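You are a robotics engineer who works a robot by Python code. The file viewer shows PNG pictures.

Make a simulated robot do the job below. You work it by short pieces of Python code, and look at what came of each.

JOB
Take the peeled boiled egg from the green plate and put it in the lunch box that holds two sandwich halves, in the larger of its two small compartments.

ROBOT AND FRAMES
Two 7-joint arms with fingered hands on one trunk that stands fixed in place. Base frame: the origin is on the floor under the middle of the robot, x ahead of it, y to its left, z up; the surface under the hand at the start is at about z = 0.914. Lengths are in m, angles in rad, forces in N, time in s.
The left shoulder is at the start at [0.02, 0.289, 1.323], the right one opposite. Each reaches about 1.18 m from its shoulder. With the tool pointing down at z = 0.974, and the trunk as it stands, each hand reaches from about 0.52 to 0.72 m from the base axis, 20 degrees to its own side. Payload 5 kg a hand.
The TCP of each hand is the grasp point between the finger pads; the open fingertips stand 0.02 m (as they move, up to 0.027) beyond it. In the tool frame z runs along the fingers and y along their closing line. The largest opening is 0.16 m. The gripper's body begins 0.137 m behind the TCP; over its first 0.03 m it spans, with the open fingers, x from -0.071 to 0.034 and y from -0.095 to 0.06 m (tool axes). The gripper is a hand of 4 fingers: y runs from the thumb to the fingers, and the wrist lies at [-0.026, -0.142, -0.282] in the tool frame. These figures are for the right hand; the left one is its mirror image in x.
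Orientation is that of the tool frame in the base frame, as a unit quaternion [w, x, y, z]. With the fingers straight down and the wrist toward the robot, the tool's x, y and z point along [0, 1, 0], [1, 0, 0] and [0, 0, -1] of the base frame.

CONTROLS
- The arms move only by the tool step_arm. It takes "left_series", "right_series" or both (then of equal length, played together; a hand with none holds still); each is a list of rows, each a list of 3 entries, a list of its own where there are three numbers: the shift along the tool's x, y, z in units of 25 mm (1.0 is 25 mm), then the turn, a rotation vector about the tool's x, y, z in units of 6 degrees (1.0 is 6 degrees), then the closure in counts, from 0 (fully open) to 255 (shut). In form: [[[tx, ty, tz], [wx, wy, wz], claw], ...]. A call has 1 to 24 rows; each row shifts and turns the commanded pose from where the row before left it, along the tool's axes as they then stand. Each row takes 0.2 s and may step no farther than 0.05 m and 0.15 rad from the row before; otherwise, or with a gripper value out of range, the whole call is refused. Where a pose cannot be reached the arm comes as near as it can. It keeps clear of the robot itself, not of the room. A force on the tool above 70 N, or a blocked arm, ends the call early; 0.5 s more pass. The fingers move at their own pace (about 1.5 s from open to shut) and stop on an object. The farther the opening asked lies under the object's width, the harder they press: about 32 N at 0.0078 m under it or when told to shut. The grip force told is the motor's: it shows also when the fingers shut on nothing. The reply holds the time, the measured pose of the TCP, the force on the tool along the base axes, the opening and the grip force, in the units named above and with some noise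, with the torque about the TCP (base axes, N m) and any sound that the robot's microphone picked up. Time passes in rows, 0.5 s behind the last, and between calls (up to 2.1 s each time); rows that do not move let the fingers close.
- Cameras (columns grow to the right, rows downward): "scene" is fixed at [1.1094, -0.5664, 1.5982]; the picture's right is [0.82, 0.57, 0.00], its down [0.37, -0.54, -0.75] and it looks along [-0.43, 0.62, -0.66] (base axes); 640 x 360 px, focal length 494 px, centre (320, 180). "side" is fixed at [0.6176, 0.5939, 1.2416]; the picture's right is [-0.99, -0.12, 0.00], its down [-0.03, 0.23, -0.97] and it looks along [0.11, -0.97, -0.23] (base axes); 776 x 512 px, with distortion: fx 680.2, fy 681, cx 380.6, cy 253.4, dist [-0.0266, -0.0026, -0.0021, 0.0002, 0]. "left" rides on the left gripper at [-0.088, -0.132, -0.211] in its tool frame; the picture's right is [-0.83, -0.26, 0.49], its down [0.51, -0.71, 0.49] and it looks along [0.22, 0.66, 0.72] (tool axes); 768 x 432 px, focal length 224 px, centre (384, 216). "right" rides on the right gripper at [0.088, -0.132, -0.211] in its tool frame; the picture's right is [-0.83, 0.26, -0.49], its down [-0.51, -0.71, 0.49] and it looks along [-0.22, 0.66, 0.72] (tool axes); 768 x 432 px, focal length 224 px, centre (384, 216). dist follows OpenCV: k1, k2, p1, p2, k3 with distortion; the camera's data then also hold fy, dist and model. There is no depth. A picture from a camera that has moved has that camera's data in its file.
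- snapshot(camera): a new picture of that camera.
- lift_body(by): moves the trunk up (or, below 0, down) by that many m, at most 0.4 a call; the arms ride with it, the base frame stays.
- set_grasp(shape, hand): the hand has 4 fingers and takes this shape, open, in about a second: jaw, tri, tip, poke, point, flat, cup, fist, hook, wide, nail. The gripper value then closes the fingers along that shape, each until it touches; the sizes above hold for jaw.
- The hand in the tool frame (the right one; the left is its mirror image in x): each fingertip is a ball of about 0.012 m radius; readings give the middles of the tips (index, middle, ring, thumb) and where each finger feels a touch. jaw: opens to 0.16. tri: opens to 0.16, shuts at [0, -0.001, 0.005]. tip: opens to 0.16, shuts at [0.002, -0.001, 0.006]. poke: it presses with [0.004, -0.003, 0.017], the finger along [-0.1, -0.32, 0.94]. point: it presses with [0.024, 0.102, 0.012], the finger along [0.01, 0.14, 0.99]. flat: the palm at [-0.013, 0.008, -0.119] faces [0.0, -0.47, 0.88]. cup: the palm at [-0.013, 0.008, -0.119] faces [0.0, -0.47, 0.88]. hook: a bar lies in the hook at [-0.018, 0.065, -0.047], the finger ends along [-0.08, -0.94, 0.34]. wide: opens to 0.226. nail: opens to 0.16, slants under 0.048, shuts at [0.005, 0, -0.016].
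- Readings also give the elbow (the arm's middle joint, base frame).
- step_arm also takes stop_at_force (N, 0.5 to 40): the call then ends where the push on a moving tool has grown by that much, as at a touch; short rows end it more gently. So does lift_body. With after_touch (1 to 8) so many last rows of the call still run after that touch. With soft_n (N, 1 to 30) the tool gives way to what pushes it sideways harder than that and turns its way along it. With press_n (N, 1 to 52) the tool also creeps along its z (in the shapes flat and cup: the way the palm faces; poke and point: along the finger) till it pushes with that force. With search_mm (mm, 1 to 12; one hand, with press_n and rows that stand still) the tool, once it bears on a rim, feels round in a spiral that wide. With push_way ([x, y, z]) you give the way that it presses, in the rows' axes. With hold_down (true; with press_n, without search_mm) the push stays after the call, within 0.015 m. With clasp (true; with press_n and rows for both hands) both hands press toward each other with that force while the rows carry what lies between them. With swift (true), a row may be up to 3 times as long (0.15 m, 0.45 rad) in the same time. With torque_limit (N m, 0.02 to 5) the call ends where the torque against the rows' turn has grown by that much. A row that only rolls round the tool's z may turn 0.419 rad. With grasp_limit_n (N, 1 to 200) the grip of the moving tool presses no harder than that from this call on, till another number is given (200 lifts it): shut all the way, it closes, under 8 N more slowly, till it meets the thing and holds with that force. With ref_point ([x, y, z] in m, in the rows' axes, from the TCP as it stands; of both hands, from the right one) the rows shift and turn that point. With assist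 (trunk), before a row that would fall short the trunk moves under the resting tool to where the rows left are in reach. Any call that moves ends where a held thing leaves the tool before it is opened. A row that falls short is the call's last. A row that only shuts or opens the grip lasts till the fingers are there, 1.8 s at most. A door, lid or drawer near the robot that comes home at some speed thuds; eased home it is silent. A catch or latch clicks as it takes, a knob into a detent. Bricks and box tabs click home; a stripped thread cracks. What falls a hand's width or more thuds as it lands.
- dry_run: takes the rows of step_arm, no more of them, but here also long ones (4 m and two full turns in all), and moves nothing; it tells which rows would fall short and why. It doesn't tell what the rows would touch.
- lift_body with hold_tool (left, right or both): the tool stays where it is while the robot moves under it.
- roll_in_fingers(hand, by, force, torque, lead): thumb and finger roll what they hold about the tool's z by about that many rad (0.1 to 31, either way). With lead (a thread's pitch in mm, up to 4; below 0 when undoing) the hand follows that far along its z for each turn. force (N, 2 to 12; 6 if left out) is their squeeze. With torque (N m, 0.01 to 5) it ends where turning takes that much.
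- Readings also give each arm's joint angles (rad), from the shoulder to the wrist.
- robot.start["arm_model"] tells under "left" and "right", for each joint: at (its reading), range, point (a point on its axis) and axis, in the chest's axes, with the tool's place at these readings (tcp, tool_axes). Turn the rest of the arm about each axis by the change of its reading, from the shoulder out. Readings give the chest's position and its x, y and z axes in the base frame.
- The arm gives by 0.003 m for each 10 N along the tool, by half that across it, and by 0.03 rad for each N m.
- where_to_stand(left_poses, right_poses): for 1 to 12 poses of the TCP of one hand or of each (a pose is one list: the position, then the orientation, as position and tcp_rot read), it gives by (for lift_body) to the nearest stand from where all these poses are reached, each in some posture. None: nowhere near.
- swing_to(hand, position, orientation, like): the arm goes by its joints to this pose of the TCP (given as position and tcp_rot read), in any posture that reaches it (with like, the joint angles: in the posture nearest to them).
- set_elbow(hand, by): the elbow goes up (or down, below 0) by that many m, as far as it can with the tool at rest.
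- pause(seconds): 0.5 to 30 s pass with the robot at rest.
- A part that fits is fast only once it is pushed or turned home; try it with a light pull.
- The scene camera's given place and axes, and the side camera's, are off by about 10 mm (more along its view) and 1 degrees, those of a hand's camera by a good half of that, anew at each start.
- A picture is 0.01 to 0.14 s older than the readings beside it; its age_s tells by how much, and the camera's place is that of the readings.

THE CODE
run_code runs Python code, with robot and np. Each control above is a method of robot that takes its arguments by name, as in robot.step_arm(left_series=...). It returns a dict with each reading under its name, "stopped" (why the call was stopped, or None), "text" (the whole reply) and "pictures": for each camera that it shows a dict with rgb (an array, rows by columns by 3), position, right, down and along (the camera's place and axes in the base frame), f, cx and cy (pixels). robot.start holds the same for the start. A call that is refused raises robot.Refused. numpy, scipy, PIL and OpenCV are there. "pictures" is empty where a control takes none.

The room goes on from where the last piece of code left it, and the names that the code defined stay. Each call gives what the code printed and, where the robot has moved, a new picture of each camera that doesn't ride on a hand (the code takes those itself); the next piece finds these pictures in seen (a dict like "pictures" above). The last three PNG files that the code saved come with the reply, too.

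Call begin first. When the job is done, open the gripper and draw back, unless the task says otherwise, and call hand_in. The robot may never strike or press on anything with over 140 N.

Request:
begin()

```text
The code runs in /workdir/runs/start0.
time: 0.0
left_position: [0.7942, 0.1705, 1.121]
left_tcp_rot: [-0.001, 0.707, 0.707, 0.0]
left_contact_force: [0.3, 0.4, 0.1]
left_moment: [-0.03, -0.02, -0.01]
left_finger_gap: 0.1596
left_finger_force: 0.2
left_shape: jaw
left_fingertips: [[-0.0118, 0.0906, 0.0061], [0.019, 0.0913, 0.0056], [0.048, 0.0929, 0.0005], [0.0001, -0.093, 0.0029]]
left_joint angles: [2.505, -0.227, -0.024, 1.655, 0.436, -0.209, -0.215]
left_elbow: [0.3071, 0.1879, 1.6531]
right_position: [0.7286, -0.4605, 1.135]
right_tcp_rot: [-0.001, 0.706, 0.708, -0.001]
right_contact_force: [-0.1, 0.0, -0.4]
right_moment: [0.0, 0.01, -0.01]
right_finger_gap: 0.1598
right_finger_force: 0.0
right_shape: jaw
right_fingertips: [[0.0102, 0.0907, 0.0054], [-0.0191, 0.0913, 0.0058], [-0.0474, 0.0934, 0.0001], [0.0005, -0.0921, 0.0038]]
right_joint angles: [2.646, 0.374, -0.119, 1.772, -0.211, -0.195, -0.182]
right_elbow: [0.2465, -0.4571, 1.6715]
trunk travel left (down, up): [-0.325, 0.365]
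chest position: [0.0113, -0.0028, 1.3226]
chest axes: [[1.0, -0.0002, -0.008], [0.0002, 1.0, 0.0022], [0.008, -0.0022, 1.0]]
at 0 s; pictures: scene, side
```

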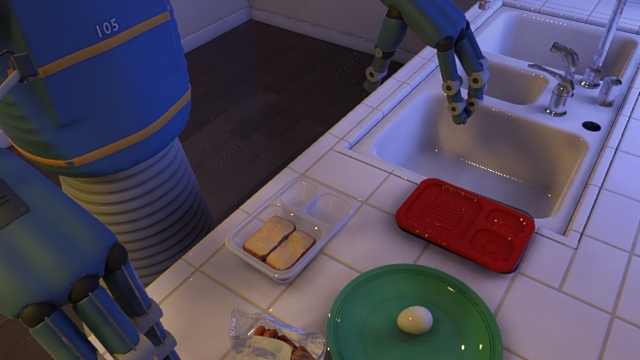

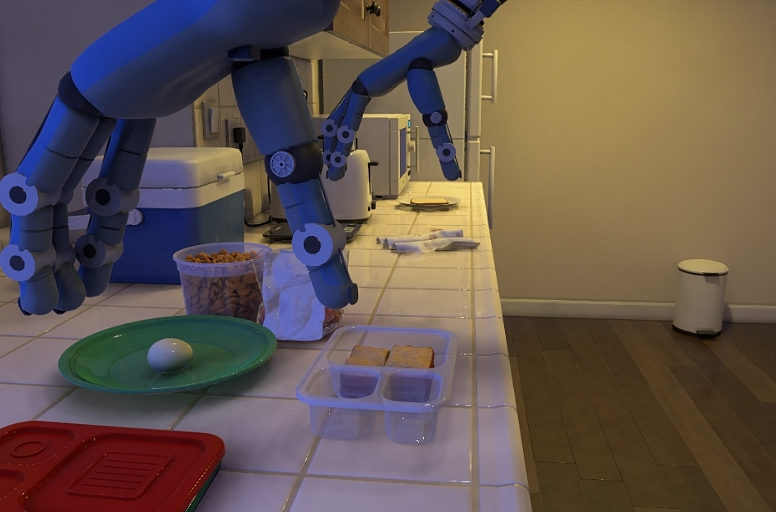

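```python
import numpy as np, cv2
from PIL import Image
print(robot.start.keys())
for c,p in robot.start['pictures'].items():
    print(c,{k:(v if k!='rgb' else v.shape) for k,v in p.items()})
P={}
for c in ['left','right','scene','side']:
    r=robot.snapshot(camera=c)
    P[c]=r['pictures'][c]
    print(c,{k:(v if k!='rgb' else v.shape) for k,v in P[c].items()})
def save(p,name,box=None,s=2):
    im=Image.fromarray(np.asarray(p['rgb']).astype(np.uint8))
    if box: im=im.crop(box)
    im=im.resize((int(im.width*s),int(im.height*s)),Image.LANCZOS); im.save(name)
save(P['left'],'l.png',s=1.5);save(P['right'],'r.png',s=1.5);save(P['scene'],'sc.png',(200,150,520,360),4)
print(robot.start['arm_model'])
```

```text
dict_keys(['stopped', 'text', 'time', 'left_position', 'left_tcp_rot', 'left_contact_force', 'left_moment', 'left_finger_gap', 'left_finger_force', 'left_shape', 'left_fingertips', 'left_joint angles', 'left_elbow', 'right_position', 'right_tcp_rot', 'right_contact_force', 'right_moment', 'right_finger_gap', 'right_finger_force', 'right_shape', 'right_fingertips', 'right_joint angles', 'right_elbow', 'trunk travel left (down, up)', 'chest position', 'chest axes', 'pictures', 'arm_model'])
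scene {'position': array([ 1.1094, -0.5664,  1.5982]), 'right': array([0.8221, 0.5693, 0.    ]), 'down': array([ 0.3739, -0.5399, -0.7541]), 'along': array([-0.4293,  0.62  , -0.6567]), 'f': 494.5, 'cx': 320.0, 'cy': 180.0, 'age_s': 0.046, 'rgb': (360, 640, 3)}
right {'position': array([ 0.5994, -0.3726,  1.3451]), 'right': array([ 0.2588, -0.8345,  0.4865]), 'down': array([-0.7092, -0.5061, -0.4908]), 'along': array([ 0.6557, -0.218 , -0.7228]), 'f': 223.8, 'cx': 384.0, 'cy': 216.0, 'age_s': 0.037, 'rgb': (432, 768, 3)}
left {'position': array([0.6626, 0.0818, 1.332 ]), 'right': array([-0.2603, -0.8336, -0.4871]), 'down': array([-0.7088,  0.5076, -0.49  ]), 'along': array([ 0.6557,  0.2177, -0.723 ]), 'f': 223.8, 'cx': 384.0, 'cy': 216.0, 'age_s': 0.05, 'rgb': (432, 768, 3)}
side {'position': array([0.6176, 0.5939, 1.2416]), 'right': array([-0.9932, -0.1167,  0.    ]), 'down': array([-0.0272,  0.2318, -0.9724]), 'along': array([ 0.1135, -0.9657, -0.2334]), 'f': 680.2, 'cx': 380.6, 'cy': 253.4, 'fy': 681.0, 'dist': array([-0.0266, -0.0026, -0.0021,  0.0002,  0.    ]), 'model': 'radial', 'age_s': 0.051, 'rgb': (512, 776, 3)}
left {'position': array([0.6626, 0.0818, 1.332 ]), 'right': array([-0.2603, -0.8336, -0.4871]), 'down': array([-0.7088,  0.5076, -0.49  ]), 'along': array([ 0.6557,  0.2177, -0.723 ]), 'f': 223.8, 'cx': 384.0, 'cy': 216.0, 'age_s': 0.05, 'rgb': (432, 768, 3)}
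right {'position': array([ 0.5994, -0.3726,  1.3451]), 'right': array([ 0.2588, -0.8345,  0.4865]), 'down': array([-0.7092, -0.5061, -0.4908]), 'along': array([ 0.6557, -0.218 , -0.7228]), 'f': 223.8, 'cx': 384.0, 'cy': 216.0, 'age_s': 0.037, 'rgb': (432, 768, 3)}
scene {'position': array([ 1.1094, -0.5664,  1.5982]), 'right': array([0.8221, 0.5693, 0.    ]), 'down': array([ 0.3739, -0.5399, -0.7541]), 'along': array([-0.4293,  0.62  , -0.6567]), 'f': 494.5, 'cx': 320.0, 'cy': 180.0, 'age_s': 0.046, 'rgb': (360, 640, 3)}
side {'position': array([0.6176, 0.5939, 1.2416]), 'right': array([-0.9932, -0.1167,  0.    ]), 'down': array([-0.0272,  0.2318, -0.9724]), 'along': array([ 0.1135, -0.9657, -0.2334]), 'f': 680.2, 'cx': 380.6, 'cy': 253.4, 'fy': 681.0, 'dist': array([-0.0266, -0.0026, -0.0021,  0.0002,  0.    ]), 'model': 'radial', 'age_s': 0.051, 'rgb': (512, 776, 3)}
{'left': {'at': [2.50525, -0.22777, -0.02513, 1.6551, 0.43563, -0.21014, -0.21502], 'range': [[-1.15192, 2.96706], [-0.40143, 2.56563], [-2.56563, 2.56563], [0.03491, 2.51327], [-2.86234, 2.86234], [-2.00713, 2.00713], [-3.00197, 3.00197]], 'point': [[0.0094, 0.2111, 0.0006], [0.0094, 0.2919, 0.0004], [0.0863, 0.2619, 0.1062], [0.2937, 0.1925, 0.3328], [0.4163, 0.1904, 0.2728], [0.6299, 0.2022, 0.0911], [0.6637, 0.202, 0.0477]], 'axis': [[0.0, -1.0, 0.0022], [-0.809, 0.0013, 0.5879], [-0.5727, 0.2241, -0.7886], [0.1124, 0.9743, 0.1952], [-0.761, -0.0419, 0.6474], [0.1678, -0.9767, 0.134], [-0.6135, 0.0029, 0.7897]], 'slides': [False, False, False, False, False, False, False], 'tcp': [0.7765, 0.1748, -0.1886], 'tool_axes': [[0.0008, 1.0, -0.0031], [0.9999, -0.0008, 0.0148], [0.0148, -0.0031, -0.9999]]}, 'right': {'at': [2.64627, 0.37298, -0.11938, 1.77151, -0.21101, -0.19548, -0.18186], 'range': [[-1.15192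, 2.96706], [-0.40143, 2.56563], [-2.56563, 2.56563], [0.03491, 2.51327], [-2.86234, 2.86234], [-2.00713, 2.00713], [-3.00197, 3.00197]], 'point': [[0.0094, -0.2054, 0.0015], [0.0094, -0.2862, 0.0016], [0.0679, -0.3349, 0.1121], [0.2341, -0.4523, 0.3525], [0.3543, -0.4703, 0.2902], [0.5656, -0.4808, 0.1057], [0.5993, -0.481, 0.0623]], 'axis': [[0.0, -1.0, 0.0022], [0.8836, -0.001, -0.4682], [0.436, -0.3627, 0.8236], [0.2747, 0.9252, 0.2619], [0.7528, -0.0375, -0.6572], [-0.1433, -0.9838, -0.108], [0.6136, -0.0027, -0.7896]], 'slides': [False, False, False, False, False, False, False], 'tcp': [0.7122, -0.4553, -0.1741], 'tool_axes': [[0.0006, 1.0, -0.0029], [0.9999, -0.0005, 0.0149], [0.0149, -0.003, -0.9999]]}}
at 0 s; pictures: l.png, r.png, sc.png
```

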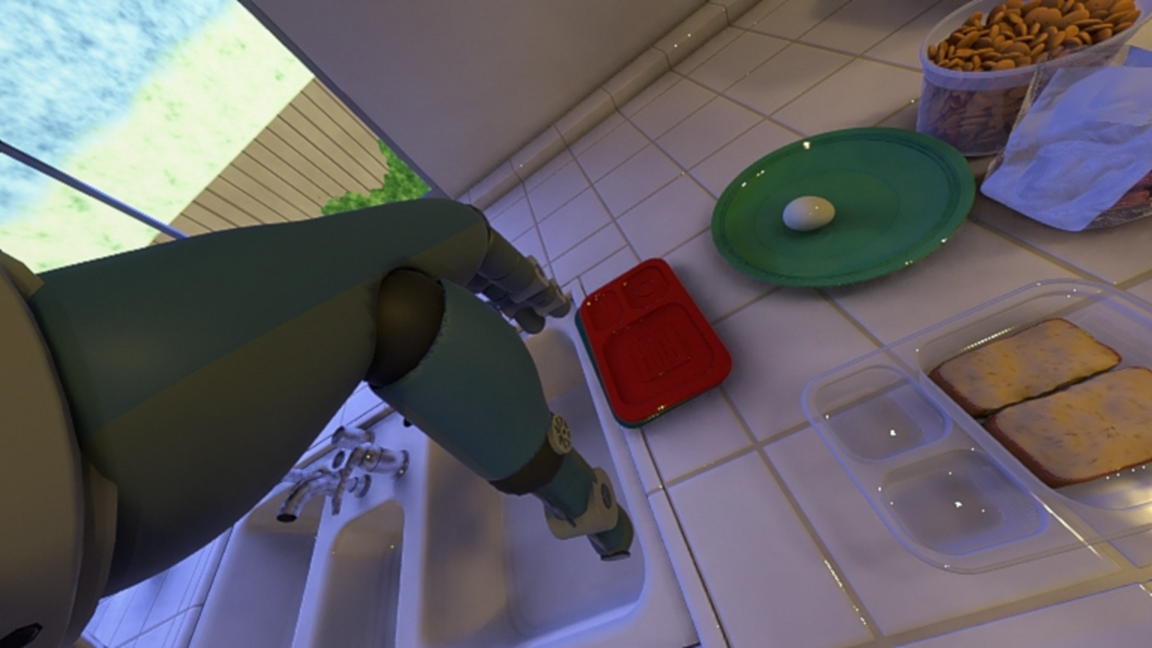

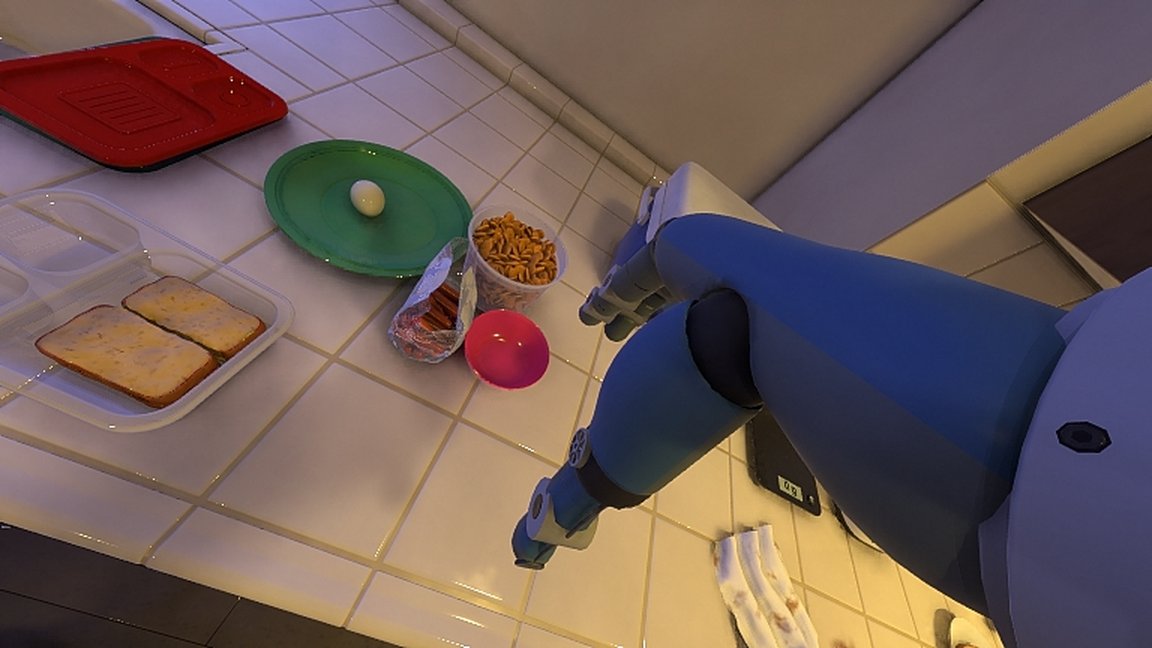

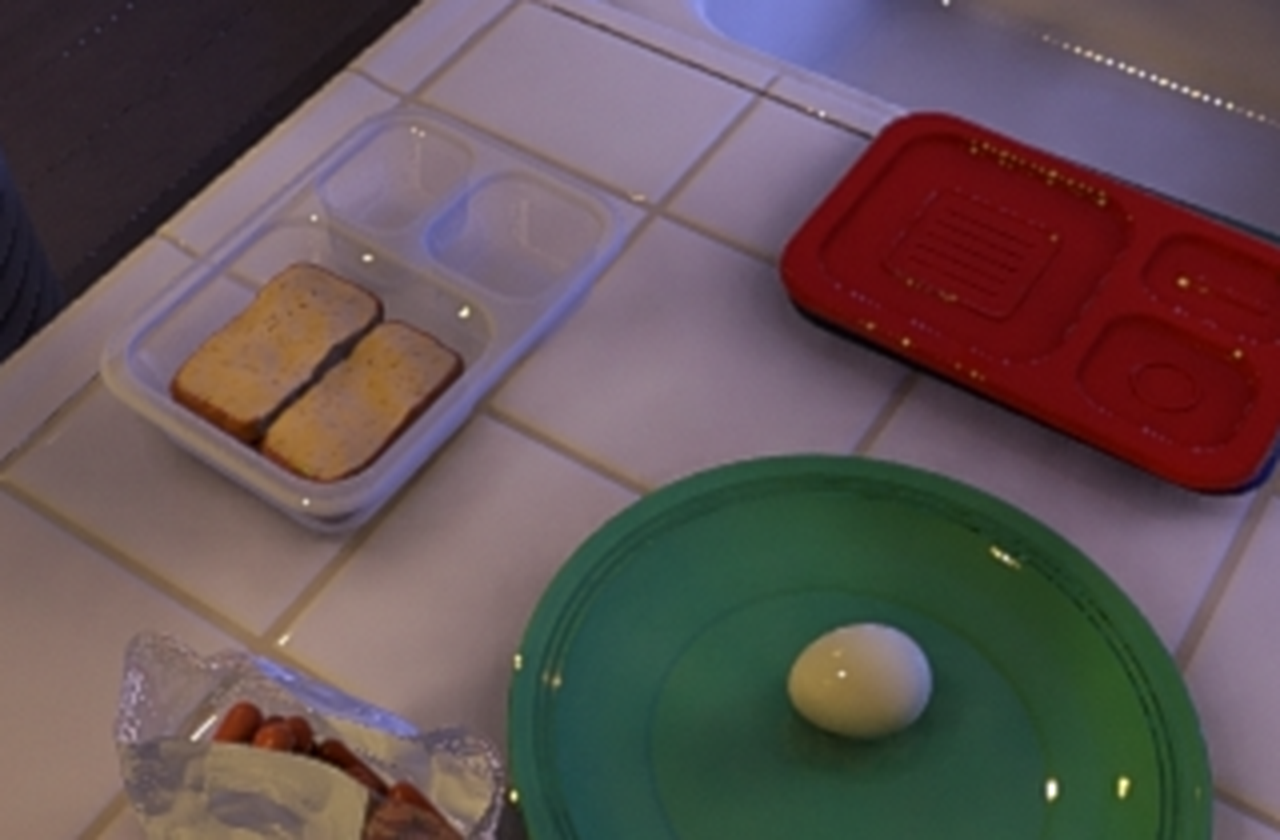

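```python
def ray(p,u,v):
    x=(u-p['cx'])/p['f']; y=(v-p['cy'])/p.get('fy',p['f'])
    if 'dist' in p:
        K=np.array([[p['f'],0,p['cx']],[0,p['fy'],p['cy']],[0,0,1]])
        x,y=cv2.undistortPoints(np.array([[[u,v]]],float),K,np.array(p['dist']))[0,0]
    d=np.array(p['along'])+x*np.array(p['right'])+y*np.array(p['down'])
    return np.array(p['position']),d/np.linalg.norm(d)
def onz(p,u,v,z):
    o,d=ray(p,u,v); return o+d*(z-o[2])/d[2]
def tri(obs):
    A=np.zeros((3,3));b=np.zeros(3);R=[]
    for p,u,v in obs:
        o,d=ray(p,u,v);M=np.eye(3)-np.outer(d,d);A+=M;b+=M@o;R.append((o,M))
    X=np.linalg.solve(A,b)
    return X,[round(float(np.linalg.norm(M@(X-o))),4) for o,M in R]
def proj(p,X):
    d=np.array(X)-p['position']; z=d@p['along']
    x=d@p['right']/z;y=d@p['down']/z
    if 'dist' in p:
        k=p['dist'];r2=x*x+y*y;s=1+k[0]*r2+k[1]*r2*r2
        x,y=x*s+2*k[2]*x*y+k[3]*(r2+2*x*x),y*s+k[2]*(r2+2*y*y)+2*k[3]*x*y
    return np.array([p['cx']+p['f']*x,p['cy']+p.get('fy',p['f'])*y])
np.set_printoptions(precision=4,suppress=True)
obs=[(P['left'],809/1.5,213/1.5),(P['right'],367/1.5,198/1.5),(P['scene'],200+860/4,150+680/4),(P['side'],170,355)]
print(tri(obs)); print(tri(obs[:2]))
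for o in obs: print(onz(*o,0.94))
save(P['left'],'l.png',(510,170,768,400),5);save(P['right'],'r.png',(0,100,220,310),5);save(P['side'],'sd.png',(270,300,490,460),5)
```

```text
(array([ 0.9707, -0.1379,  0.9376]), [0.0106, 0.0044, 0.0157, 0.0125])
(array([ 0.96  , -0.1413,  0.9505]), [0.0029, 0.0029])
[ 0.9719 -0.1487  0.94  ]
[ 0.9656 -0.136   0.94  ]
[ 0.9842 -0.1303  0.94  ]
[ 0.9501 -0.1175  0.94  ]
at 0 s; pictures: l.png, r.png, sd.png
```

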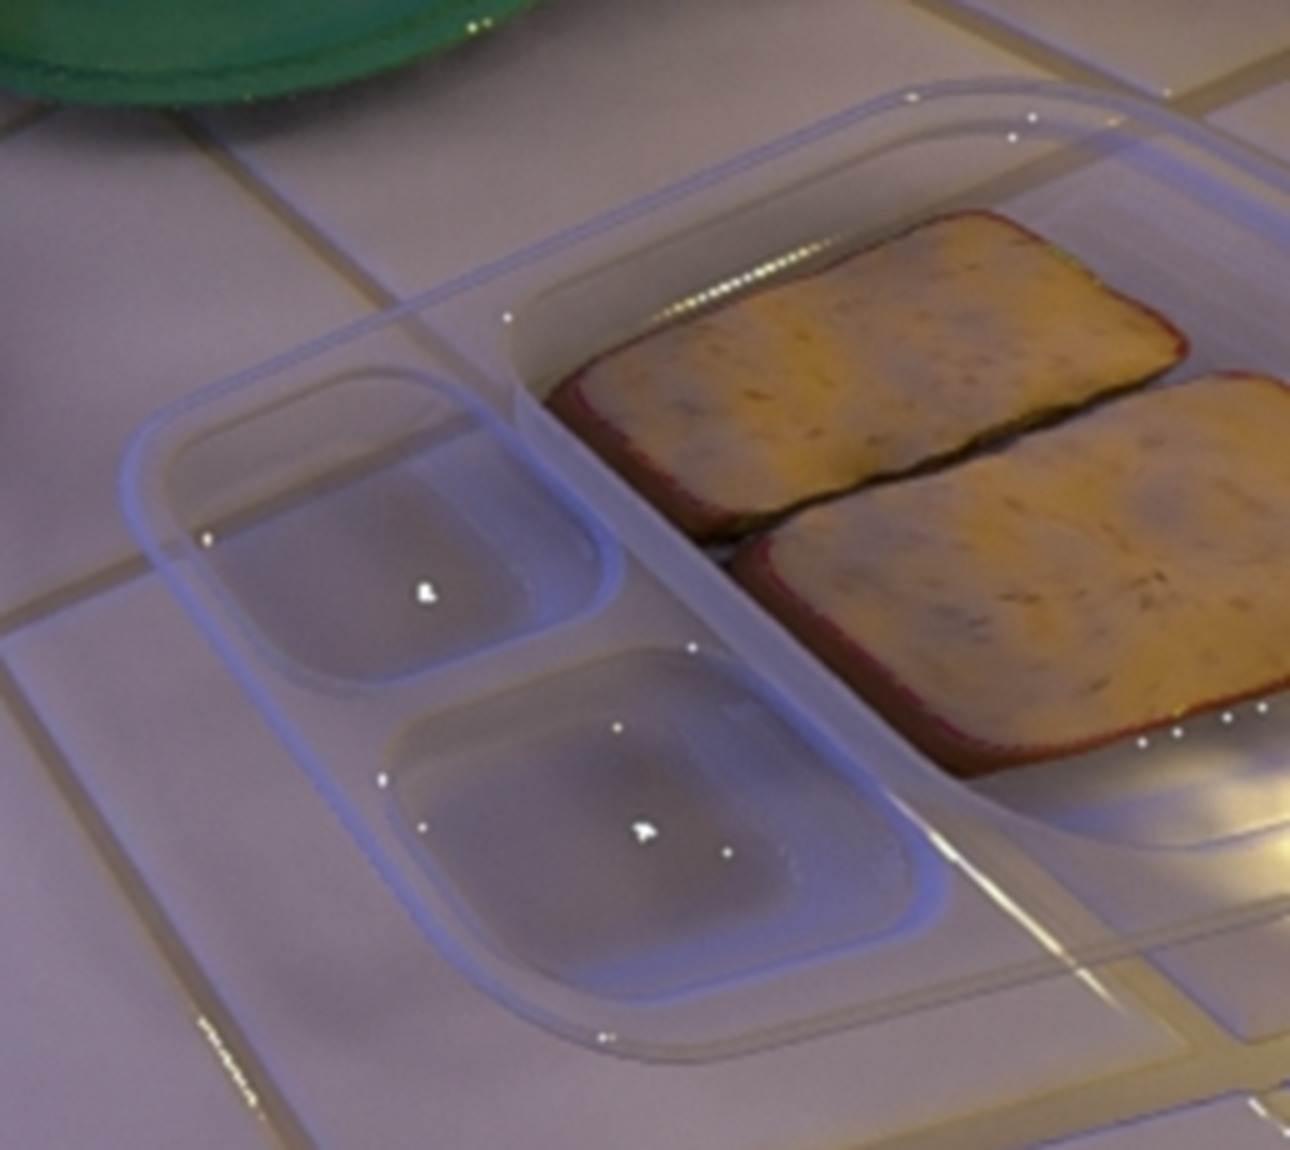

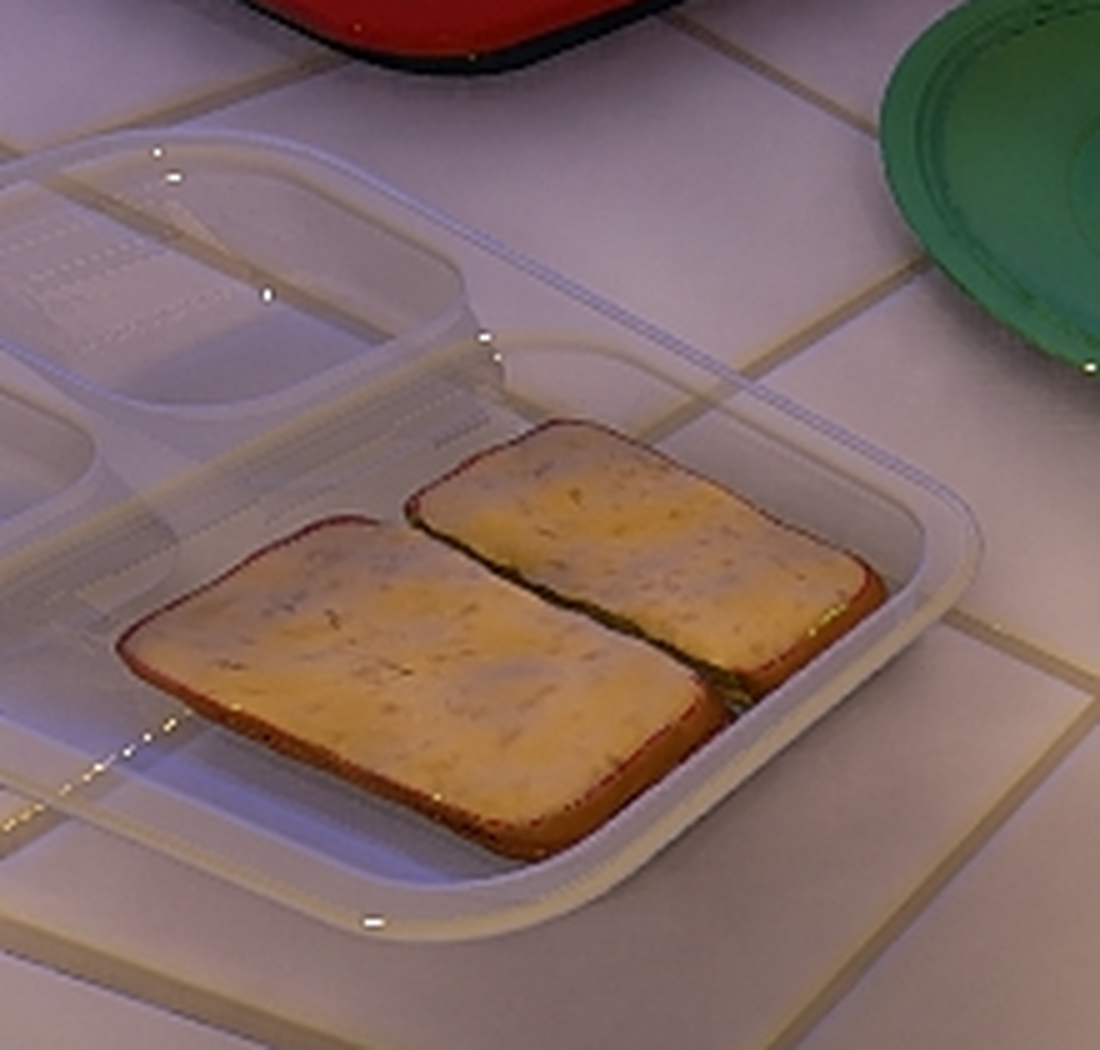

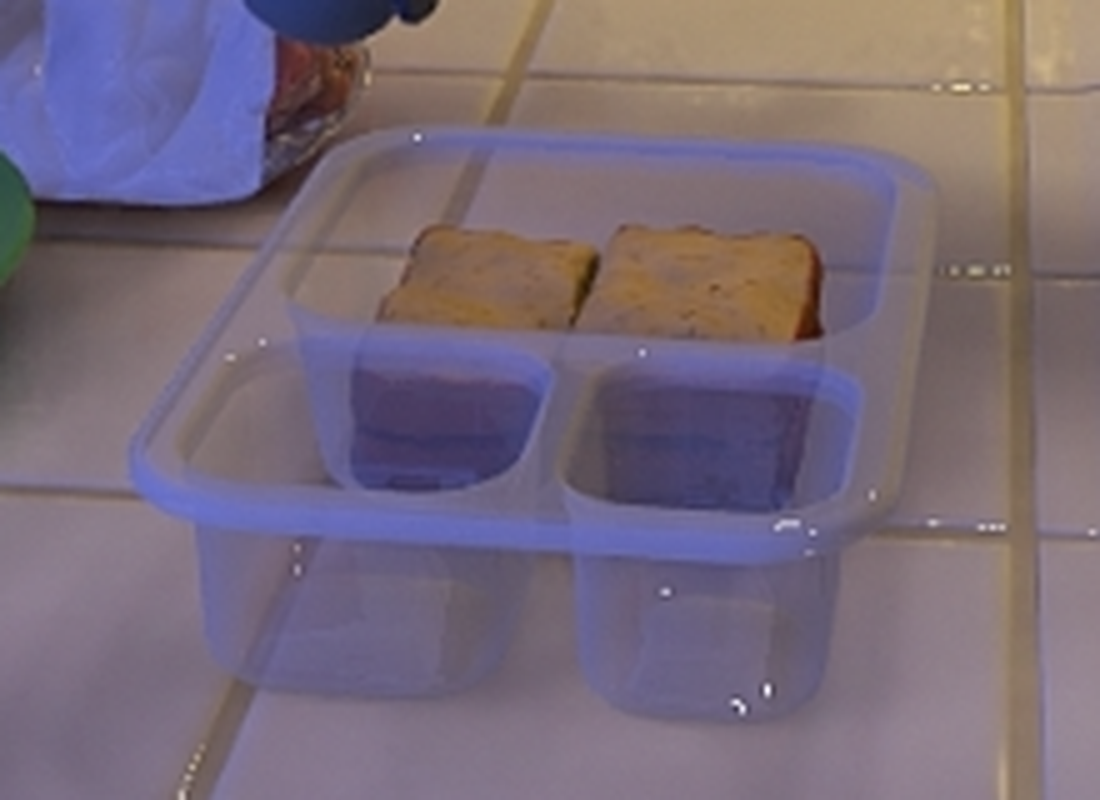

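```python
def projN(p,X):
    d=X-p['position']; z=d@p['along']
    x=d@p['right']/z;y=d@p['down']/z
    if 'dist' in p:
        k=p['dist'];r2=x*x+y*y;s=1+k[0]*r2+k[1]*r2*r2
        x,y=x*s+2*k[2]*x*y+k[3]*(r2+2*x*x),y*s+k[2]*(r2+2*y*y)+2*k[3]*x*y
    return p['cx']+p['f']*x,p['cy']+p.get('fy',p['f'])*y
def ortho(p,z,xr,yr,res=0.0005,grid=0.02,gain=1.3):
    # picture: up = +x, left = +y
    xs=np.arange(xr[1],xr[0],-res);ys=np.arange(yr[1],yr[0],-res)
    X,Y=np.meshgrid(xs,ys,indexing='ij')
    u,v=projN(p,np.stack([X,Y,np.full_like(X,z)],-1))
    im=cv2.remap(np.asarray(p['rgb']).astype(np.uint8),(u-0.5).astype(np.float32),(v-0.5).astype(np.float32),cv2.INTER_CUBIC)
    im=np.clip(im.astype(float)*gain,0,255).astype(np.uint8).copy()
    for x in np.arange(np.ceil(xr[0]/grid)*grid,xr[1],grid):
        r=int(round((xr[1]-x)/res)); cv2.line(im,(0,r),(8,r),(255,255,0),1);cv2.putText(im,'%.2f'%x,(10,r+4),0,0.35,(255,255,0),1)
        for y in np.arange(np.ceil(yr[0]/grid)*grid,yr[1],grid):
            c=int(round((yr[1]-y)/res)); cv2.circle(im,(c,r),1,(255,255,0),-1)
    for y in np.arange(np.ceil(yr[0]/grid)*grid,yr[1],grid):
        c=int(round((yr[1]-y)/res)); cv2.putText(im,'%.2f'%y,(c-16,10),0,0.33,(255,255,0),1)
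    return im
def sheet(ims,name,nc=2):
    rows=[np.hstack(ims[i:i+nc]) for i in range(0,len(ims),nc)]
    Image.fromarray(np.vstack(rows)).save(name)
sheet([ortho(P[c],0.97,(0.58,0.84),(-0.26,0.04)) for c in ['left','right','scene','side']],'o1.png')
sheet([ortho(P[c],0.914,(0.55,1.15),(-0.45,0.2),res=0.001,grid=0.05) for c in ['left','right','scene','side']],'o2.png')
```

```text
at 0 s; pictures: o1.png, o2.png
```

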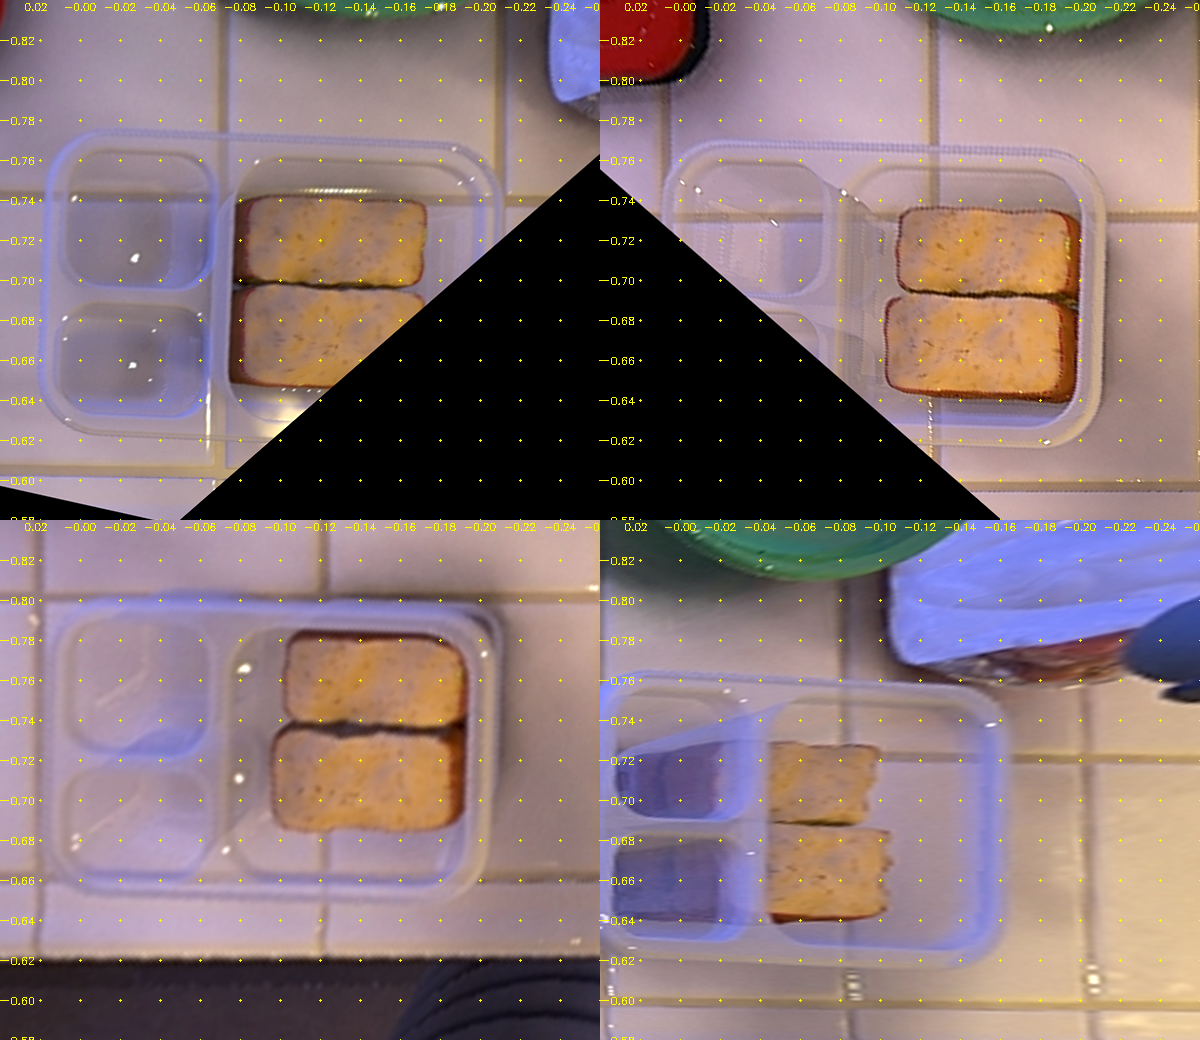

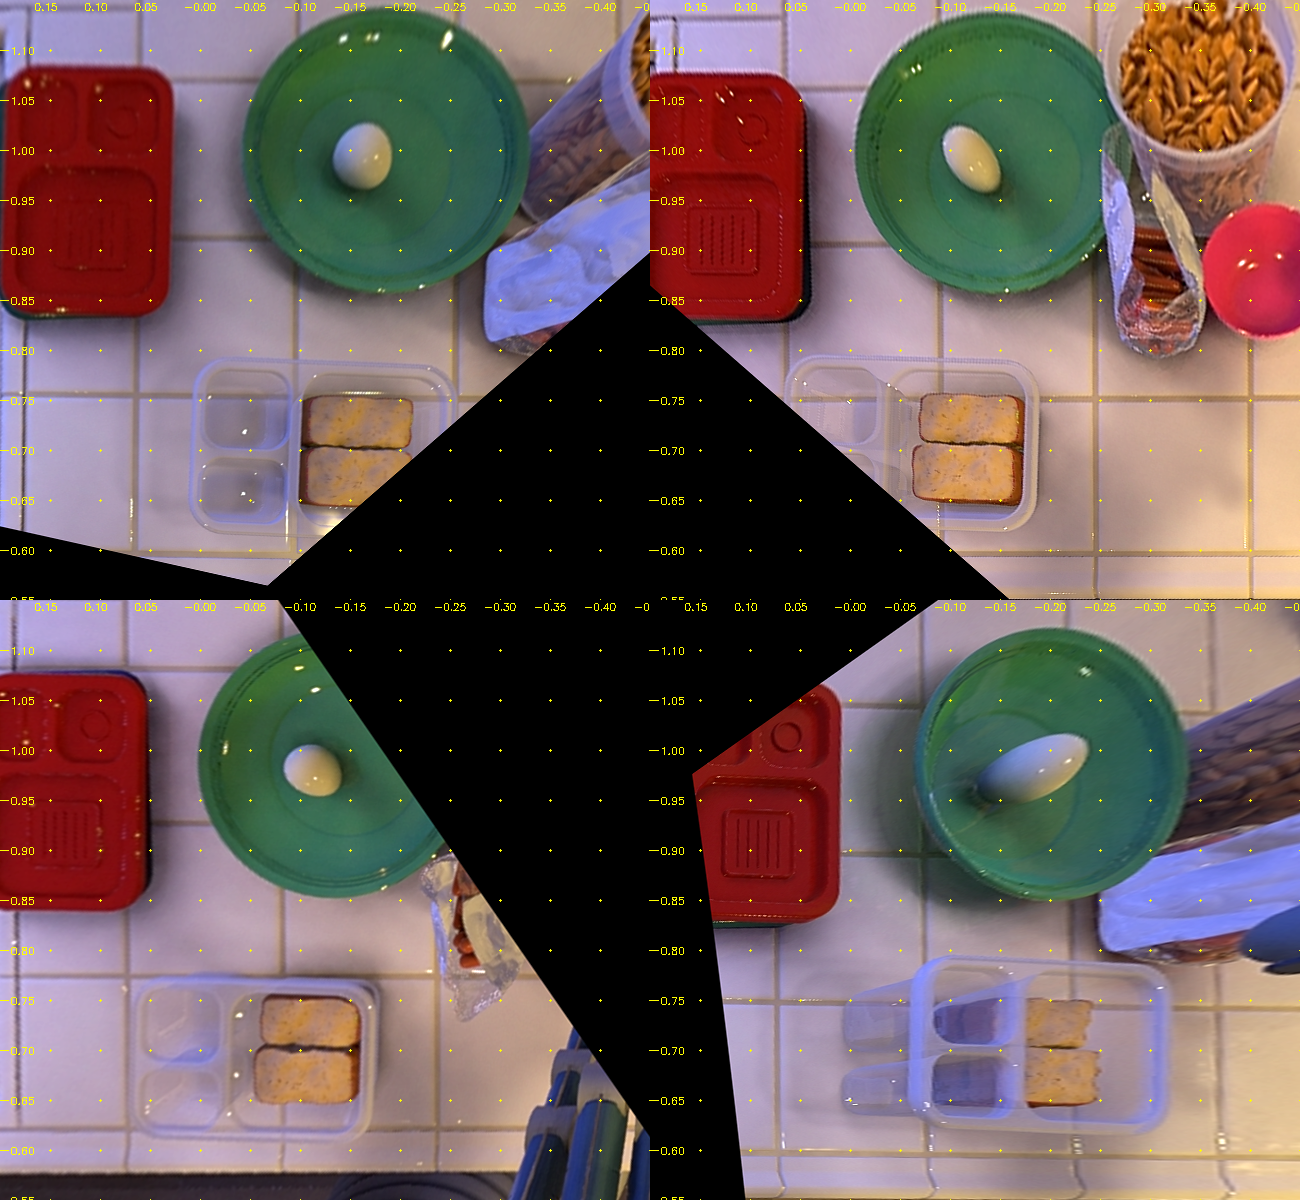

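```python
cen={'left':(809/1.5,213/1.5),'right':(367/1.5,198/1.5),'scene':(415,320),'side':(170,355)}
def eggmask(p,c,h=34,up=8):
    u,v=int(c[0]),int(c[1])
    im=np.asarray(p['rgb']).astype(np.uint8)[v-h:v+h,u-h:u+h]
    big=cv2.resize(im,None,fx=up,fy=up,interpolation=cv2.INTER_CUBIC)
    f=big.astype(float)
    s=f[...,0]/(f[...,1]+1)
    m=(s>0.68).astype(np.uint8)
    n,l=cv2.connectedComponents(m); m=(l==l[h*up,h*up]).astype(np.uint8)
    cs,_=cv2.findContours(m,cv2.RETR_EXTERNAL,cv2.CHAIN_APPROX_NONE)
    cs=max(cs,key=len)
    vis=big.copy();cv2.drawContours(vis,[cs],-1,(255,0,0),1)
    pts=(cs[:,0,:]+0.5)/up+[u-h,v-h]
    return pts,vis
C={};V=[]
for c in cen:
    C[c],v=eggmask(P[c],cen[c]);V.append(v)
    print(c,cv2.fitEllipse(C[c].astype(np.float32)))
sheet(V,'e.png')
```

```text
left ((539.2481689453125, 141.92080688476562), (23.833011627197266, 36.10653305053711), 82.06708526611328)
right ((245.86380004882812, 133.612060546875), (21.449138641357422, 32.25262451171875), 153.5613555908203)
scene ((414.3008117675781, 321.5261535644531), (31.16832160949707, 38.841800689697266), 64.13265228271484)
side ((171.33937072753906, 354.9008483886719), (34.0593147277832, 49.692928314208984), 92.92618560791016)
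at 0 s; pictures: e.png
```

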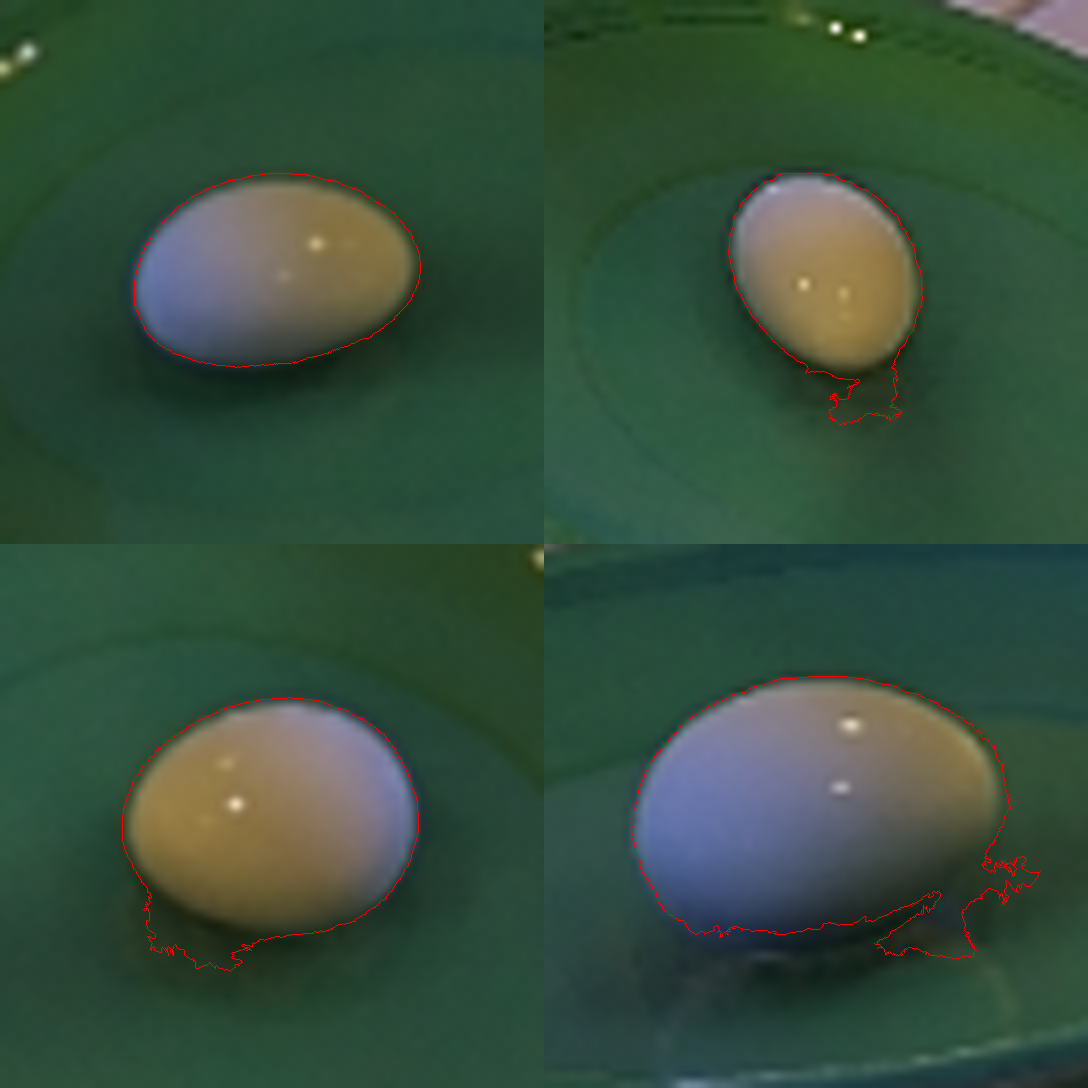

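```python
from scipy.optimize import least_squares
from scipy.spatial.transform import Rotation as Rot
def edgepts(p,c,r0=6,r1=28,n=72):
    im=cv2.GaussianBlur(np.asarray(p['rgb']).astype(np.float32)[...,0],(0,0),0.5)
    out=[];w=[]
    rs=np.arange(r0,r1,0.1)
    for a in np.linspace(0,2*np.pi,n,endpoint=False):
        u=c[0]+rs*np.cos(a);v=c[1]+rs*np.sin(a)
        val=cv2.remap(im,(u-0.5).astype(np.float32)[None],(v-0.5).astype(np.float32)[None],cv2.INTER_CUBIC)[0]
        g=val[10:]-val[:-10]
        # outermost strong drop that ends on the dark plate
        g=np.where(val[10:]<95,g,0)
        i=np.argmin(g)
        if -g[i]>12: out.append((u[i+5],v[i+5]))
    return np.array(out)
E={c:edgepts(P[c],cen[c]) for c in cen}
def ellres(p,pts,c,a,b,yaw,pit):
    ax=np.array([np.cos(yaw)*np.cos(pit),np.sin(yaw)*np.cos(pit),np.sin(pit)])
    S=np.eye(3)/b+np.outer(ax,ax)*(1/a-1/b)
    r=[]
    for u,v in pts:
        o,d=ray(p,u,v);o=S@(o-c);d=S@d;d/=np.linalg.norm(d)
        r.append((np.linalg.norm(o-d*(o@d))-1)*b)
    return np.array(r)
c0=np.array([0.965,-0.141,0.943])
def f(x):
    r=[]
    for i,c in enumerate(cen):
        cc=c0+x[4+3*i:7+3*i]
        r.append(ellres(P[c],E[c],cc,*x[:4])/0.0005); r.append(x[4+3*i:7+3*i]/0.008*3)
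    return np.concatenate(r)
s=least_squares(f,np.r_[0.027,0.02,0.5,0,np.zeros(12)],loss='soft_l1',x_scale=np.r_[.01,.01,1,1,np.ones(12)*.01])
print(s.x[:2]*2,np.degrees(s.x[2:4]),s.x[4:].reshape(4,3)+c0,np.median(np.abs(s.fun)))
```

```text
[0.0539 0.041 ] [42.6894  2.2349] [[ 0.9637 -0.1403  0.9511]
 [ 0.965  -0.1381  0.942 ]
 [ 0.9853 -0.132   0.9429]
 [ 0.9605 -0.1392  0.9305]] 0.5887428231188755
at 0 s; pictures: none, as the robot has not moved
```

```python
S={'last':robot.start}
def q2R(q): return Rot.from_quat([q[1],q[2],q[3],q[0]]).as_matrix()
def R2q(R):
    q=Rot.from_matrix(R).as_quat(); return [q[3],q[0],q[1],q[2]]
def pose(h,r=None):
    r=r or S['last']; return np.array(r[h+'_position']),q2R(r[h+'_tcp_rot'])
def show(r,h='right'):
    S['last']=r
    print('t',r['time'],'stopped',r['stopped'])
    for k in r:
        if k.startswith(h+'_') and 'joint' not in k: print('  ',k,r[k])
    for l in r['text'].split('\n'):
        if not (l.startswith('left_') or l.startswith('right_') or l.startswith('chest') or l.startswith('time') or l.startswith('trunk')): print('  >',l)
def Rdown(yaw,tilt=0,roll=0):
    # yaw about base z; tilt about tool y (positive: fingers point toward +x_tool); roll about tool x
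    R0=np.array([[0,1,0],[1,0,0],[0,0,-1.]])
    return Rot.from_euler('z',yaw,degrees=True).as_matrix()@R0@Rot.from_euler('y',tilt,degrees=True).as_matrix()@Rot.from_euler('x',roll,degrees=True).as_matrix()
def mkrows(p0,R0,p1,R1,g,step=0.02,astep=0.08,n=None,smooth=False):
    rv=Rot.from_matrix(R0.T@R1).as_rotvec()
    n=n or max(1,int(np.ceil(max(np.linalg.norm(p1-p0)/step,np.linalg.norm(rv)/astep))))
    ts=np.linspace(0,1,n+1)
    if smooth: ts=ts*ts*(3-2*ts)
    rows=[]
    for i in range(n):
        Ri=R0@Rot.from_rotvec(rv*ts[i]).as_matrix();dt=ts[i+1]-ts[i]
        rows.append([(Ri.T@(p1-p0)*dt/0.025).tolist(),(rv*dt/np.radians(6)).tolist(),g])
    return rows
def goto(h,p1,R1,g,step=0.02,astep=0.08,n=None,smooth=False,dry=False,**kw):
    p0,R0=pose(h)
    rows=mkrows(p0,R0,np.array(p1,float),R1 if R1 is not None else R0,g,step,astep,n,smooth)
    if dry:
        r=robot.dry_run(**{h+'_series':rows}); print(r['text']); return r
    for i in range(0,len(rows),24):
        r=robot.step_arm(**{h+'_series':rows[i:i+24]},**kw); S['last']=r
        if r['stopped']: break
    show(r,h); return r
def grip(h,g,n=1,**kw):
    r=robot.step_arm(**{h+'_series':[[[0,0,0],[0,0,0],g]]*n},**kw); show(r,h); return r
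def snap(c): return robot.snapshot(camera=c)['pictures'][c]
ims=[];CAL=[]
for sh in ['tip','tri']:
    show(robot.set_grasp(shape=sh,hand='right'))
    r=grip('right',185)
    a=snap('right');b=snap('side');CAL.append((r,a,b))
    ims+= [cv2.resize(np.asarray(a['rgb'])[100:400,300:600],(600,600),interpolation=cv2.INTER_CUBIC),cv2.resize(np.asarray(b['rgb'])[0:220,290:510],(600,600),interpolation=cv2.INTER_CUBIC)]
sheet(ims,'h.png')
```

```text
t 0.9 stopped None
   right_position [0.7281, -0.4602, 1.135]
   right_tcp_rot [-0.001, 0.707, 0.707, -0.001]
   right_contact_force [0.4, 0.7, 0.3]
   right_moment [-0.04, 0.0, 0.0]
   right_finger_gap 0.1514
   right_finger_force 0.0
   right_shape tip
   right_fingertips [[0.0, 0.091, 0.0037], [-0.0155, -0.0048, -0.0656], [-0.0447, -0.0116, -0.0834], [0.0005, -0.0921, 0.0038]]
   right_elbow [0.2464, -0.4533, 1.6704]
t 4.3 stopped None
   right_position [0.7282, -0.4584, 1.1363]
   right_tcp_rot [-0.001, 0.706, 0.708, -0.001]
   right_contact_force [-0.3, 0.6, 0.8]
   right_mean force [-0.13, 0.07, -0.03]
   right_moment [-0.01, 0.02, 0.0]
   right_finger_gap 0.044
   right_finger_force 0.0
   right_shape tip
   right_fingertips [[0.0008, 0.034, 0.0057], [-0.0157, -0.0057, -0.0732], [-0.0451, -0.011, -0.0867], [0.0001, -0.0348, 0.0044]]
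   right_elbow [0.2469, -0.4538, 1.6706]
  > right joints allow a turn about the tool's z of: [2.793, -2.094]
t 5.2 stopped None
   right_position [0.7286, -0.4586, 1.1362]
   right_tcp_rot [-0.001, 0.706, 0.708, -0.001]
   right_contact_force [-0.7, 0.8, -0.1]
   right_moment [0.0, -0.03, 0.04]
   right_finger_gap 0.1469
   right_finger_force 0.1
   right_shape tri
   right_fingertips [[0.0155, 0.0872, 0.0068], [-0.0155, 0.0823, 0.0059], [-0.0451, -0.011, -0.0867], [0.0007, -0.0909, 0.0041]]
   right_elbow [0.2451, -0.4567, 1.6726]
t 7.8 stopped None
   right_position [0.7284, -0.4586, 1.1363]
   right_tcp_rot [-0.001, 0.706, 0.708, -0.001]
   right_contact_force [-0.1, -0.8, -0.1]
   right_mean force [0.03, -0.13, 0.06]
   right_moment [0.03, 0.02, 0.01]
   right_finger_gap 0.0431
   right_finger_force 0.1
   right_shape tri
   right_fingertips [[0.0151, 0.0351, 0.006], [-0.016, 0.0338, 0.0054], [-0.0451, -0.011, -0.0867], [0.0009, -0.035, 0.0041]]
   right_elbow [0.243, -0.4556, 1.6738]
  > right joints allow a turn about the tool's z of: [2.793, -2.094]
at 8 s; pictures: scene, side, h.png
```

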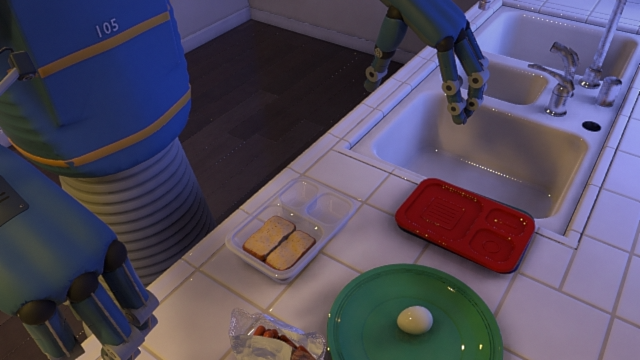

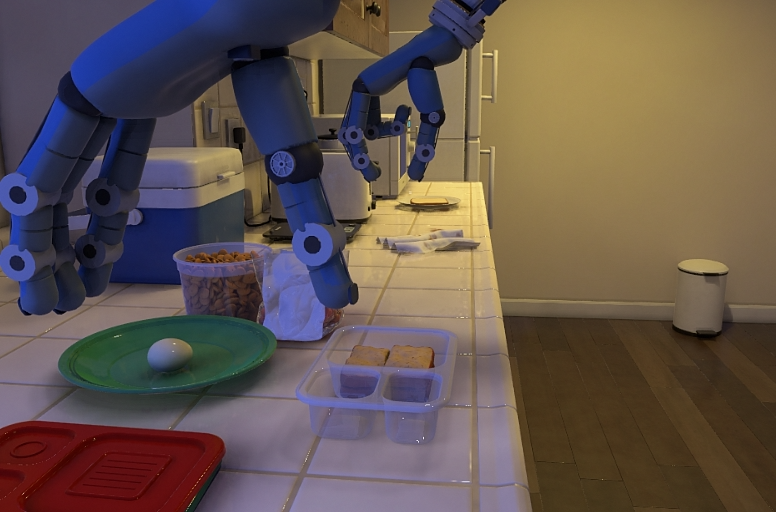

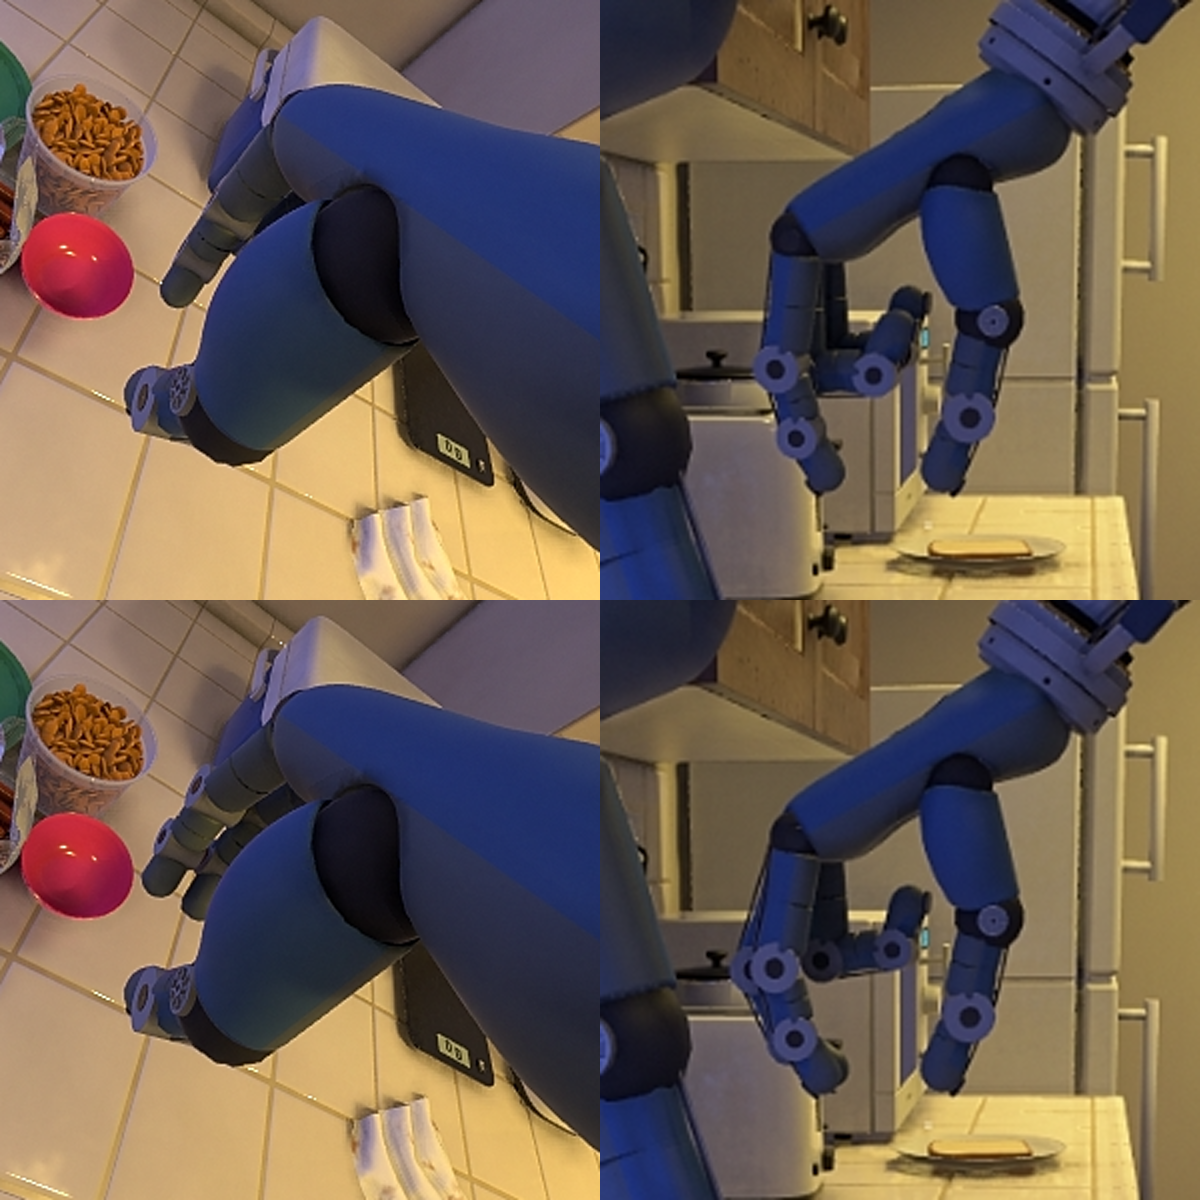

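```python
goto('left',[0.76,0.31,1.23],None,0,step=0.025)
egg=np.array([0.965,-0.139,0.941])
for tilt in [0,8,15]:
    print('tilt',tilt)
    print(robot.where_to_stand(right_poses=[list(egg+[0,0,dz])+R2q(Rdown(-47,tilt)) for dz in (0,0.1)]+[[0.73,-0.03,0.98]+R2q(Rdown(-47,tilt))]))
    p0,R0=pose('right')
    p1=egg+[0,0,0.18];R1=Rdown(-47,tilt)
    rows=mkrows(p0,R0,p1,R1,150,n=10)+mkrows(p1,R1,egg,R1,150,n=6)
    print(robot.dry_run(right_series=rows)['text'])
```

```text
t 10.6 stopped None
   left_position [0.7575, 0.3103, 1.2343]
   left_tcp_rot [-0.001, 0.707, 0.707, 0.0]
   left_contact_force [0.3, 0.0, 0.8]
   left_moment [-0.05, -0.02, 0.01]
   left_finger_gap 0.1596
   left_finger_force 0.0
   left_shape jaw
   left_fingertips [[-0.0118, 0.0906, 0.0061], [0.019, 0.0913, 0.0056], [0.048, 0.0929, 0.0005], [0.0001, -0.093, 0.0029]]
   left_elbow [0.243, 0.2894, 1.7145]
  > left joints allow a turn about the tool's z of: [2.094, -0.524]
tilt 0
{'stopped': None, 'text': 'by: None', 'by': None, 'pictures': {}}
right hand would fall short: row 16 (row 16: the arm is stretched; short by 0.028 m and 0.0 rad; the last pose is in reach with the trunk moved by -0.05 m; with assist the robot looks for a place from which the rows are in reach)
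right fingertips at the last pose, as now bent (base frame): [[1.002, -0.155, 0.934], [0.979, -0.176, 0.935], [0.927, -0.163, 1.028], [0.944, -0.115, 0.937]]
tilt 8
{'stopped': None, 'text': 'by: None', 'by': None, 'pictures': {}}
every row is in reach
right fingertips at the last pose, as now bent (base frame): [[1.002, -0.155, 0.936], [0.979, -0.176, 0.933], [0.918, -0.171, 1.021], [0.944, -0.115, 0.937]]
tilt 15
{'stopped': None, 'text': 'by: 0.0', 'by': 0.0, 'pictures': {}}
every row is in reach
right fingertips at the last pose, as now bent (base frame): [[1.002, -0.155, 0.938], [0.98, -0.175, 0.931], [0.911, -0.178, 1.013], [0.944, -0.114, 0.937]]
at 11 s; pictures: scene, side
```

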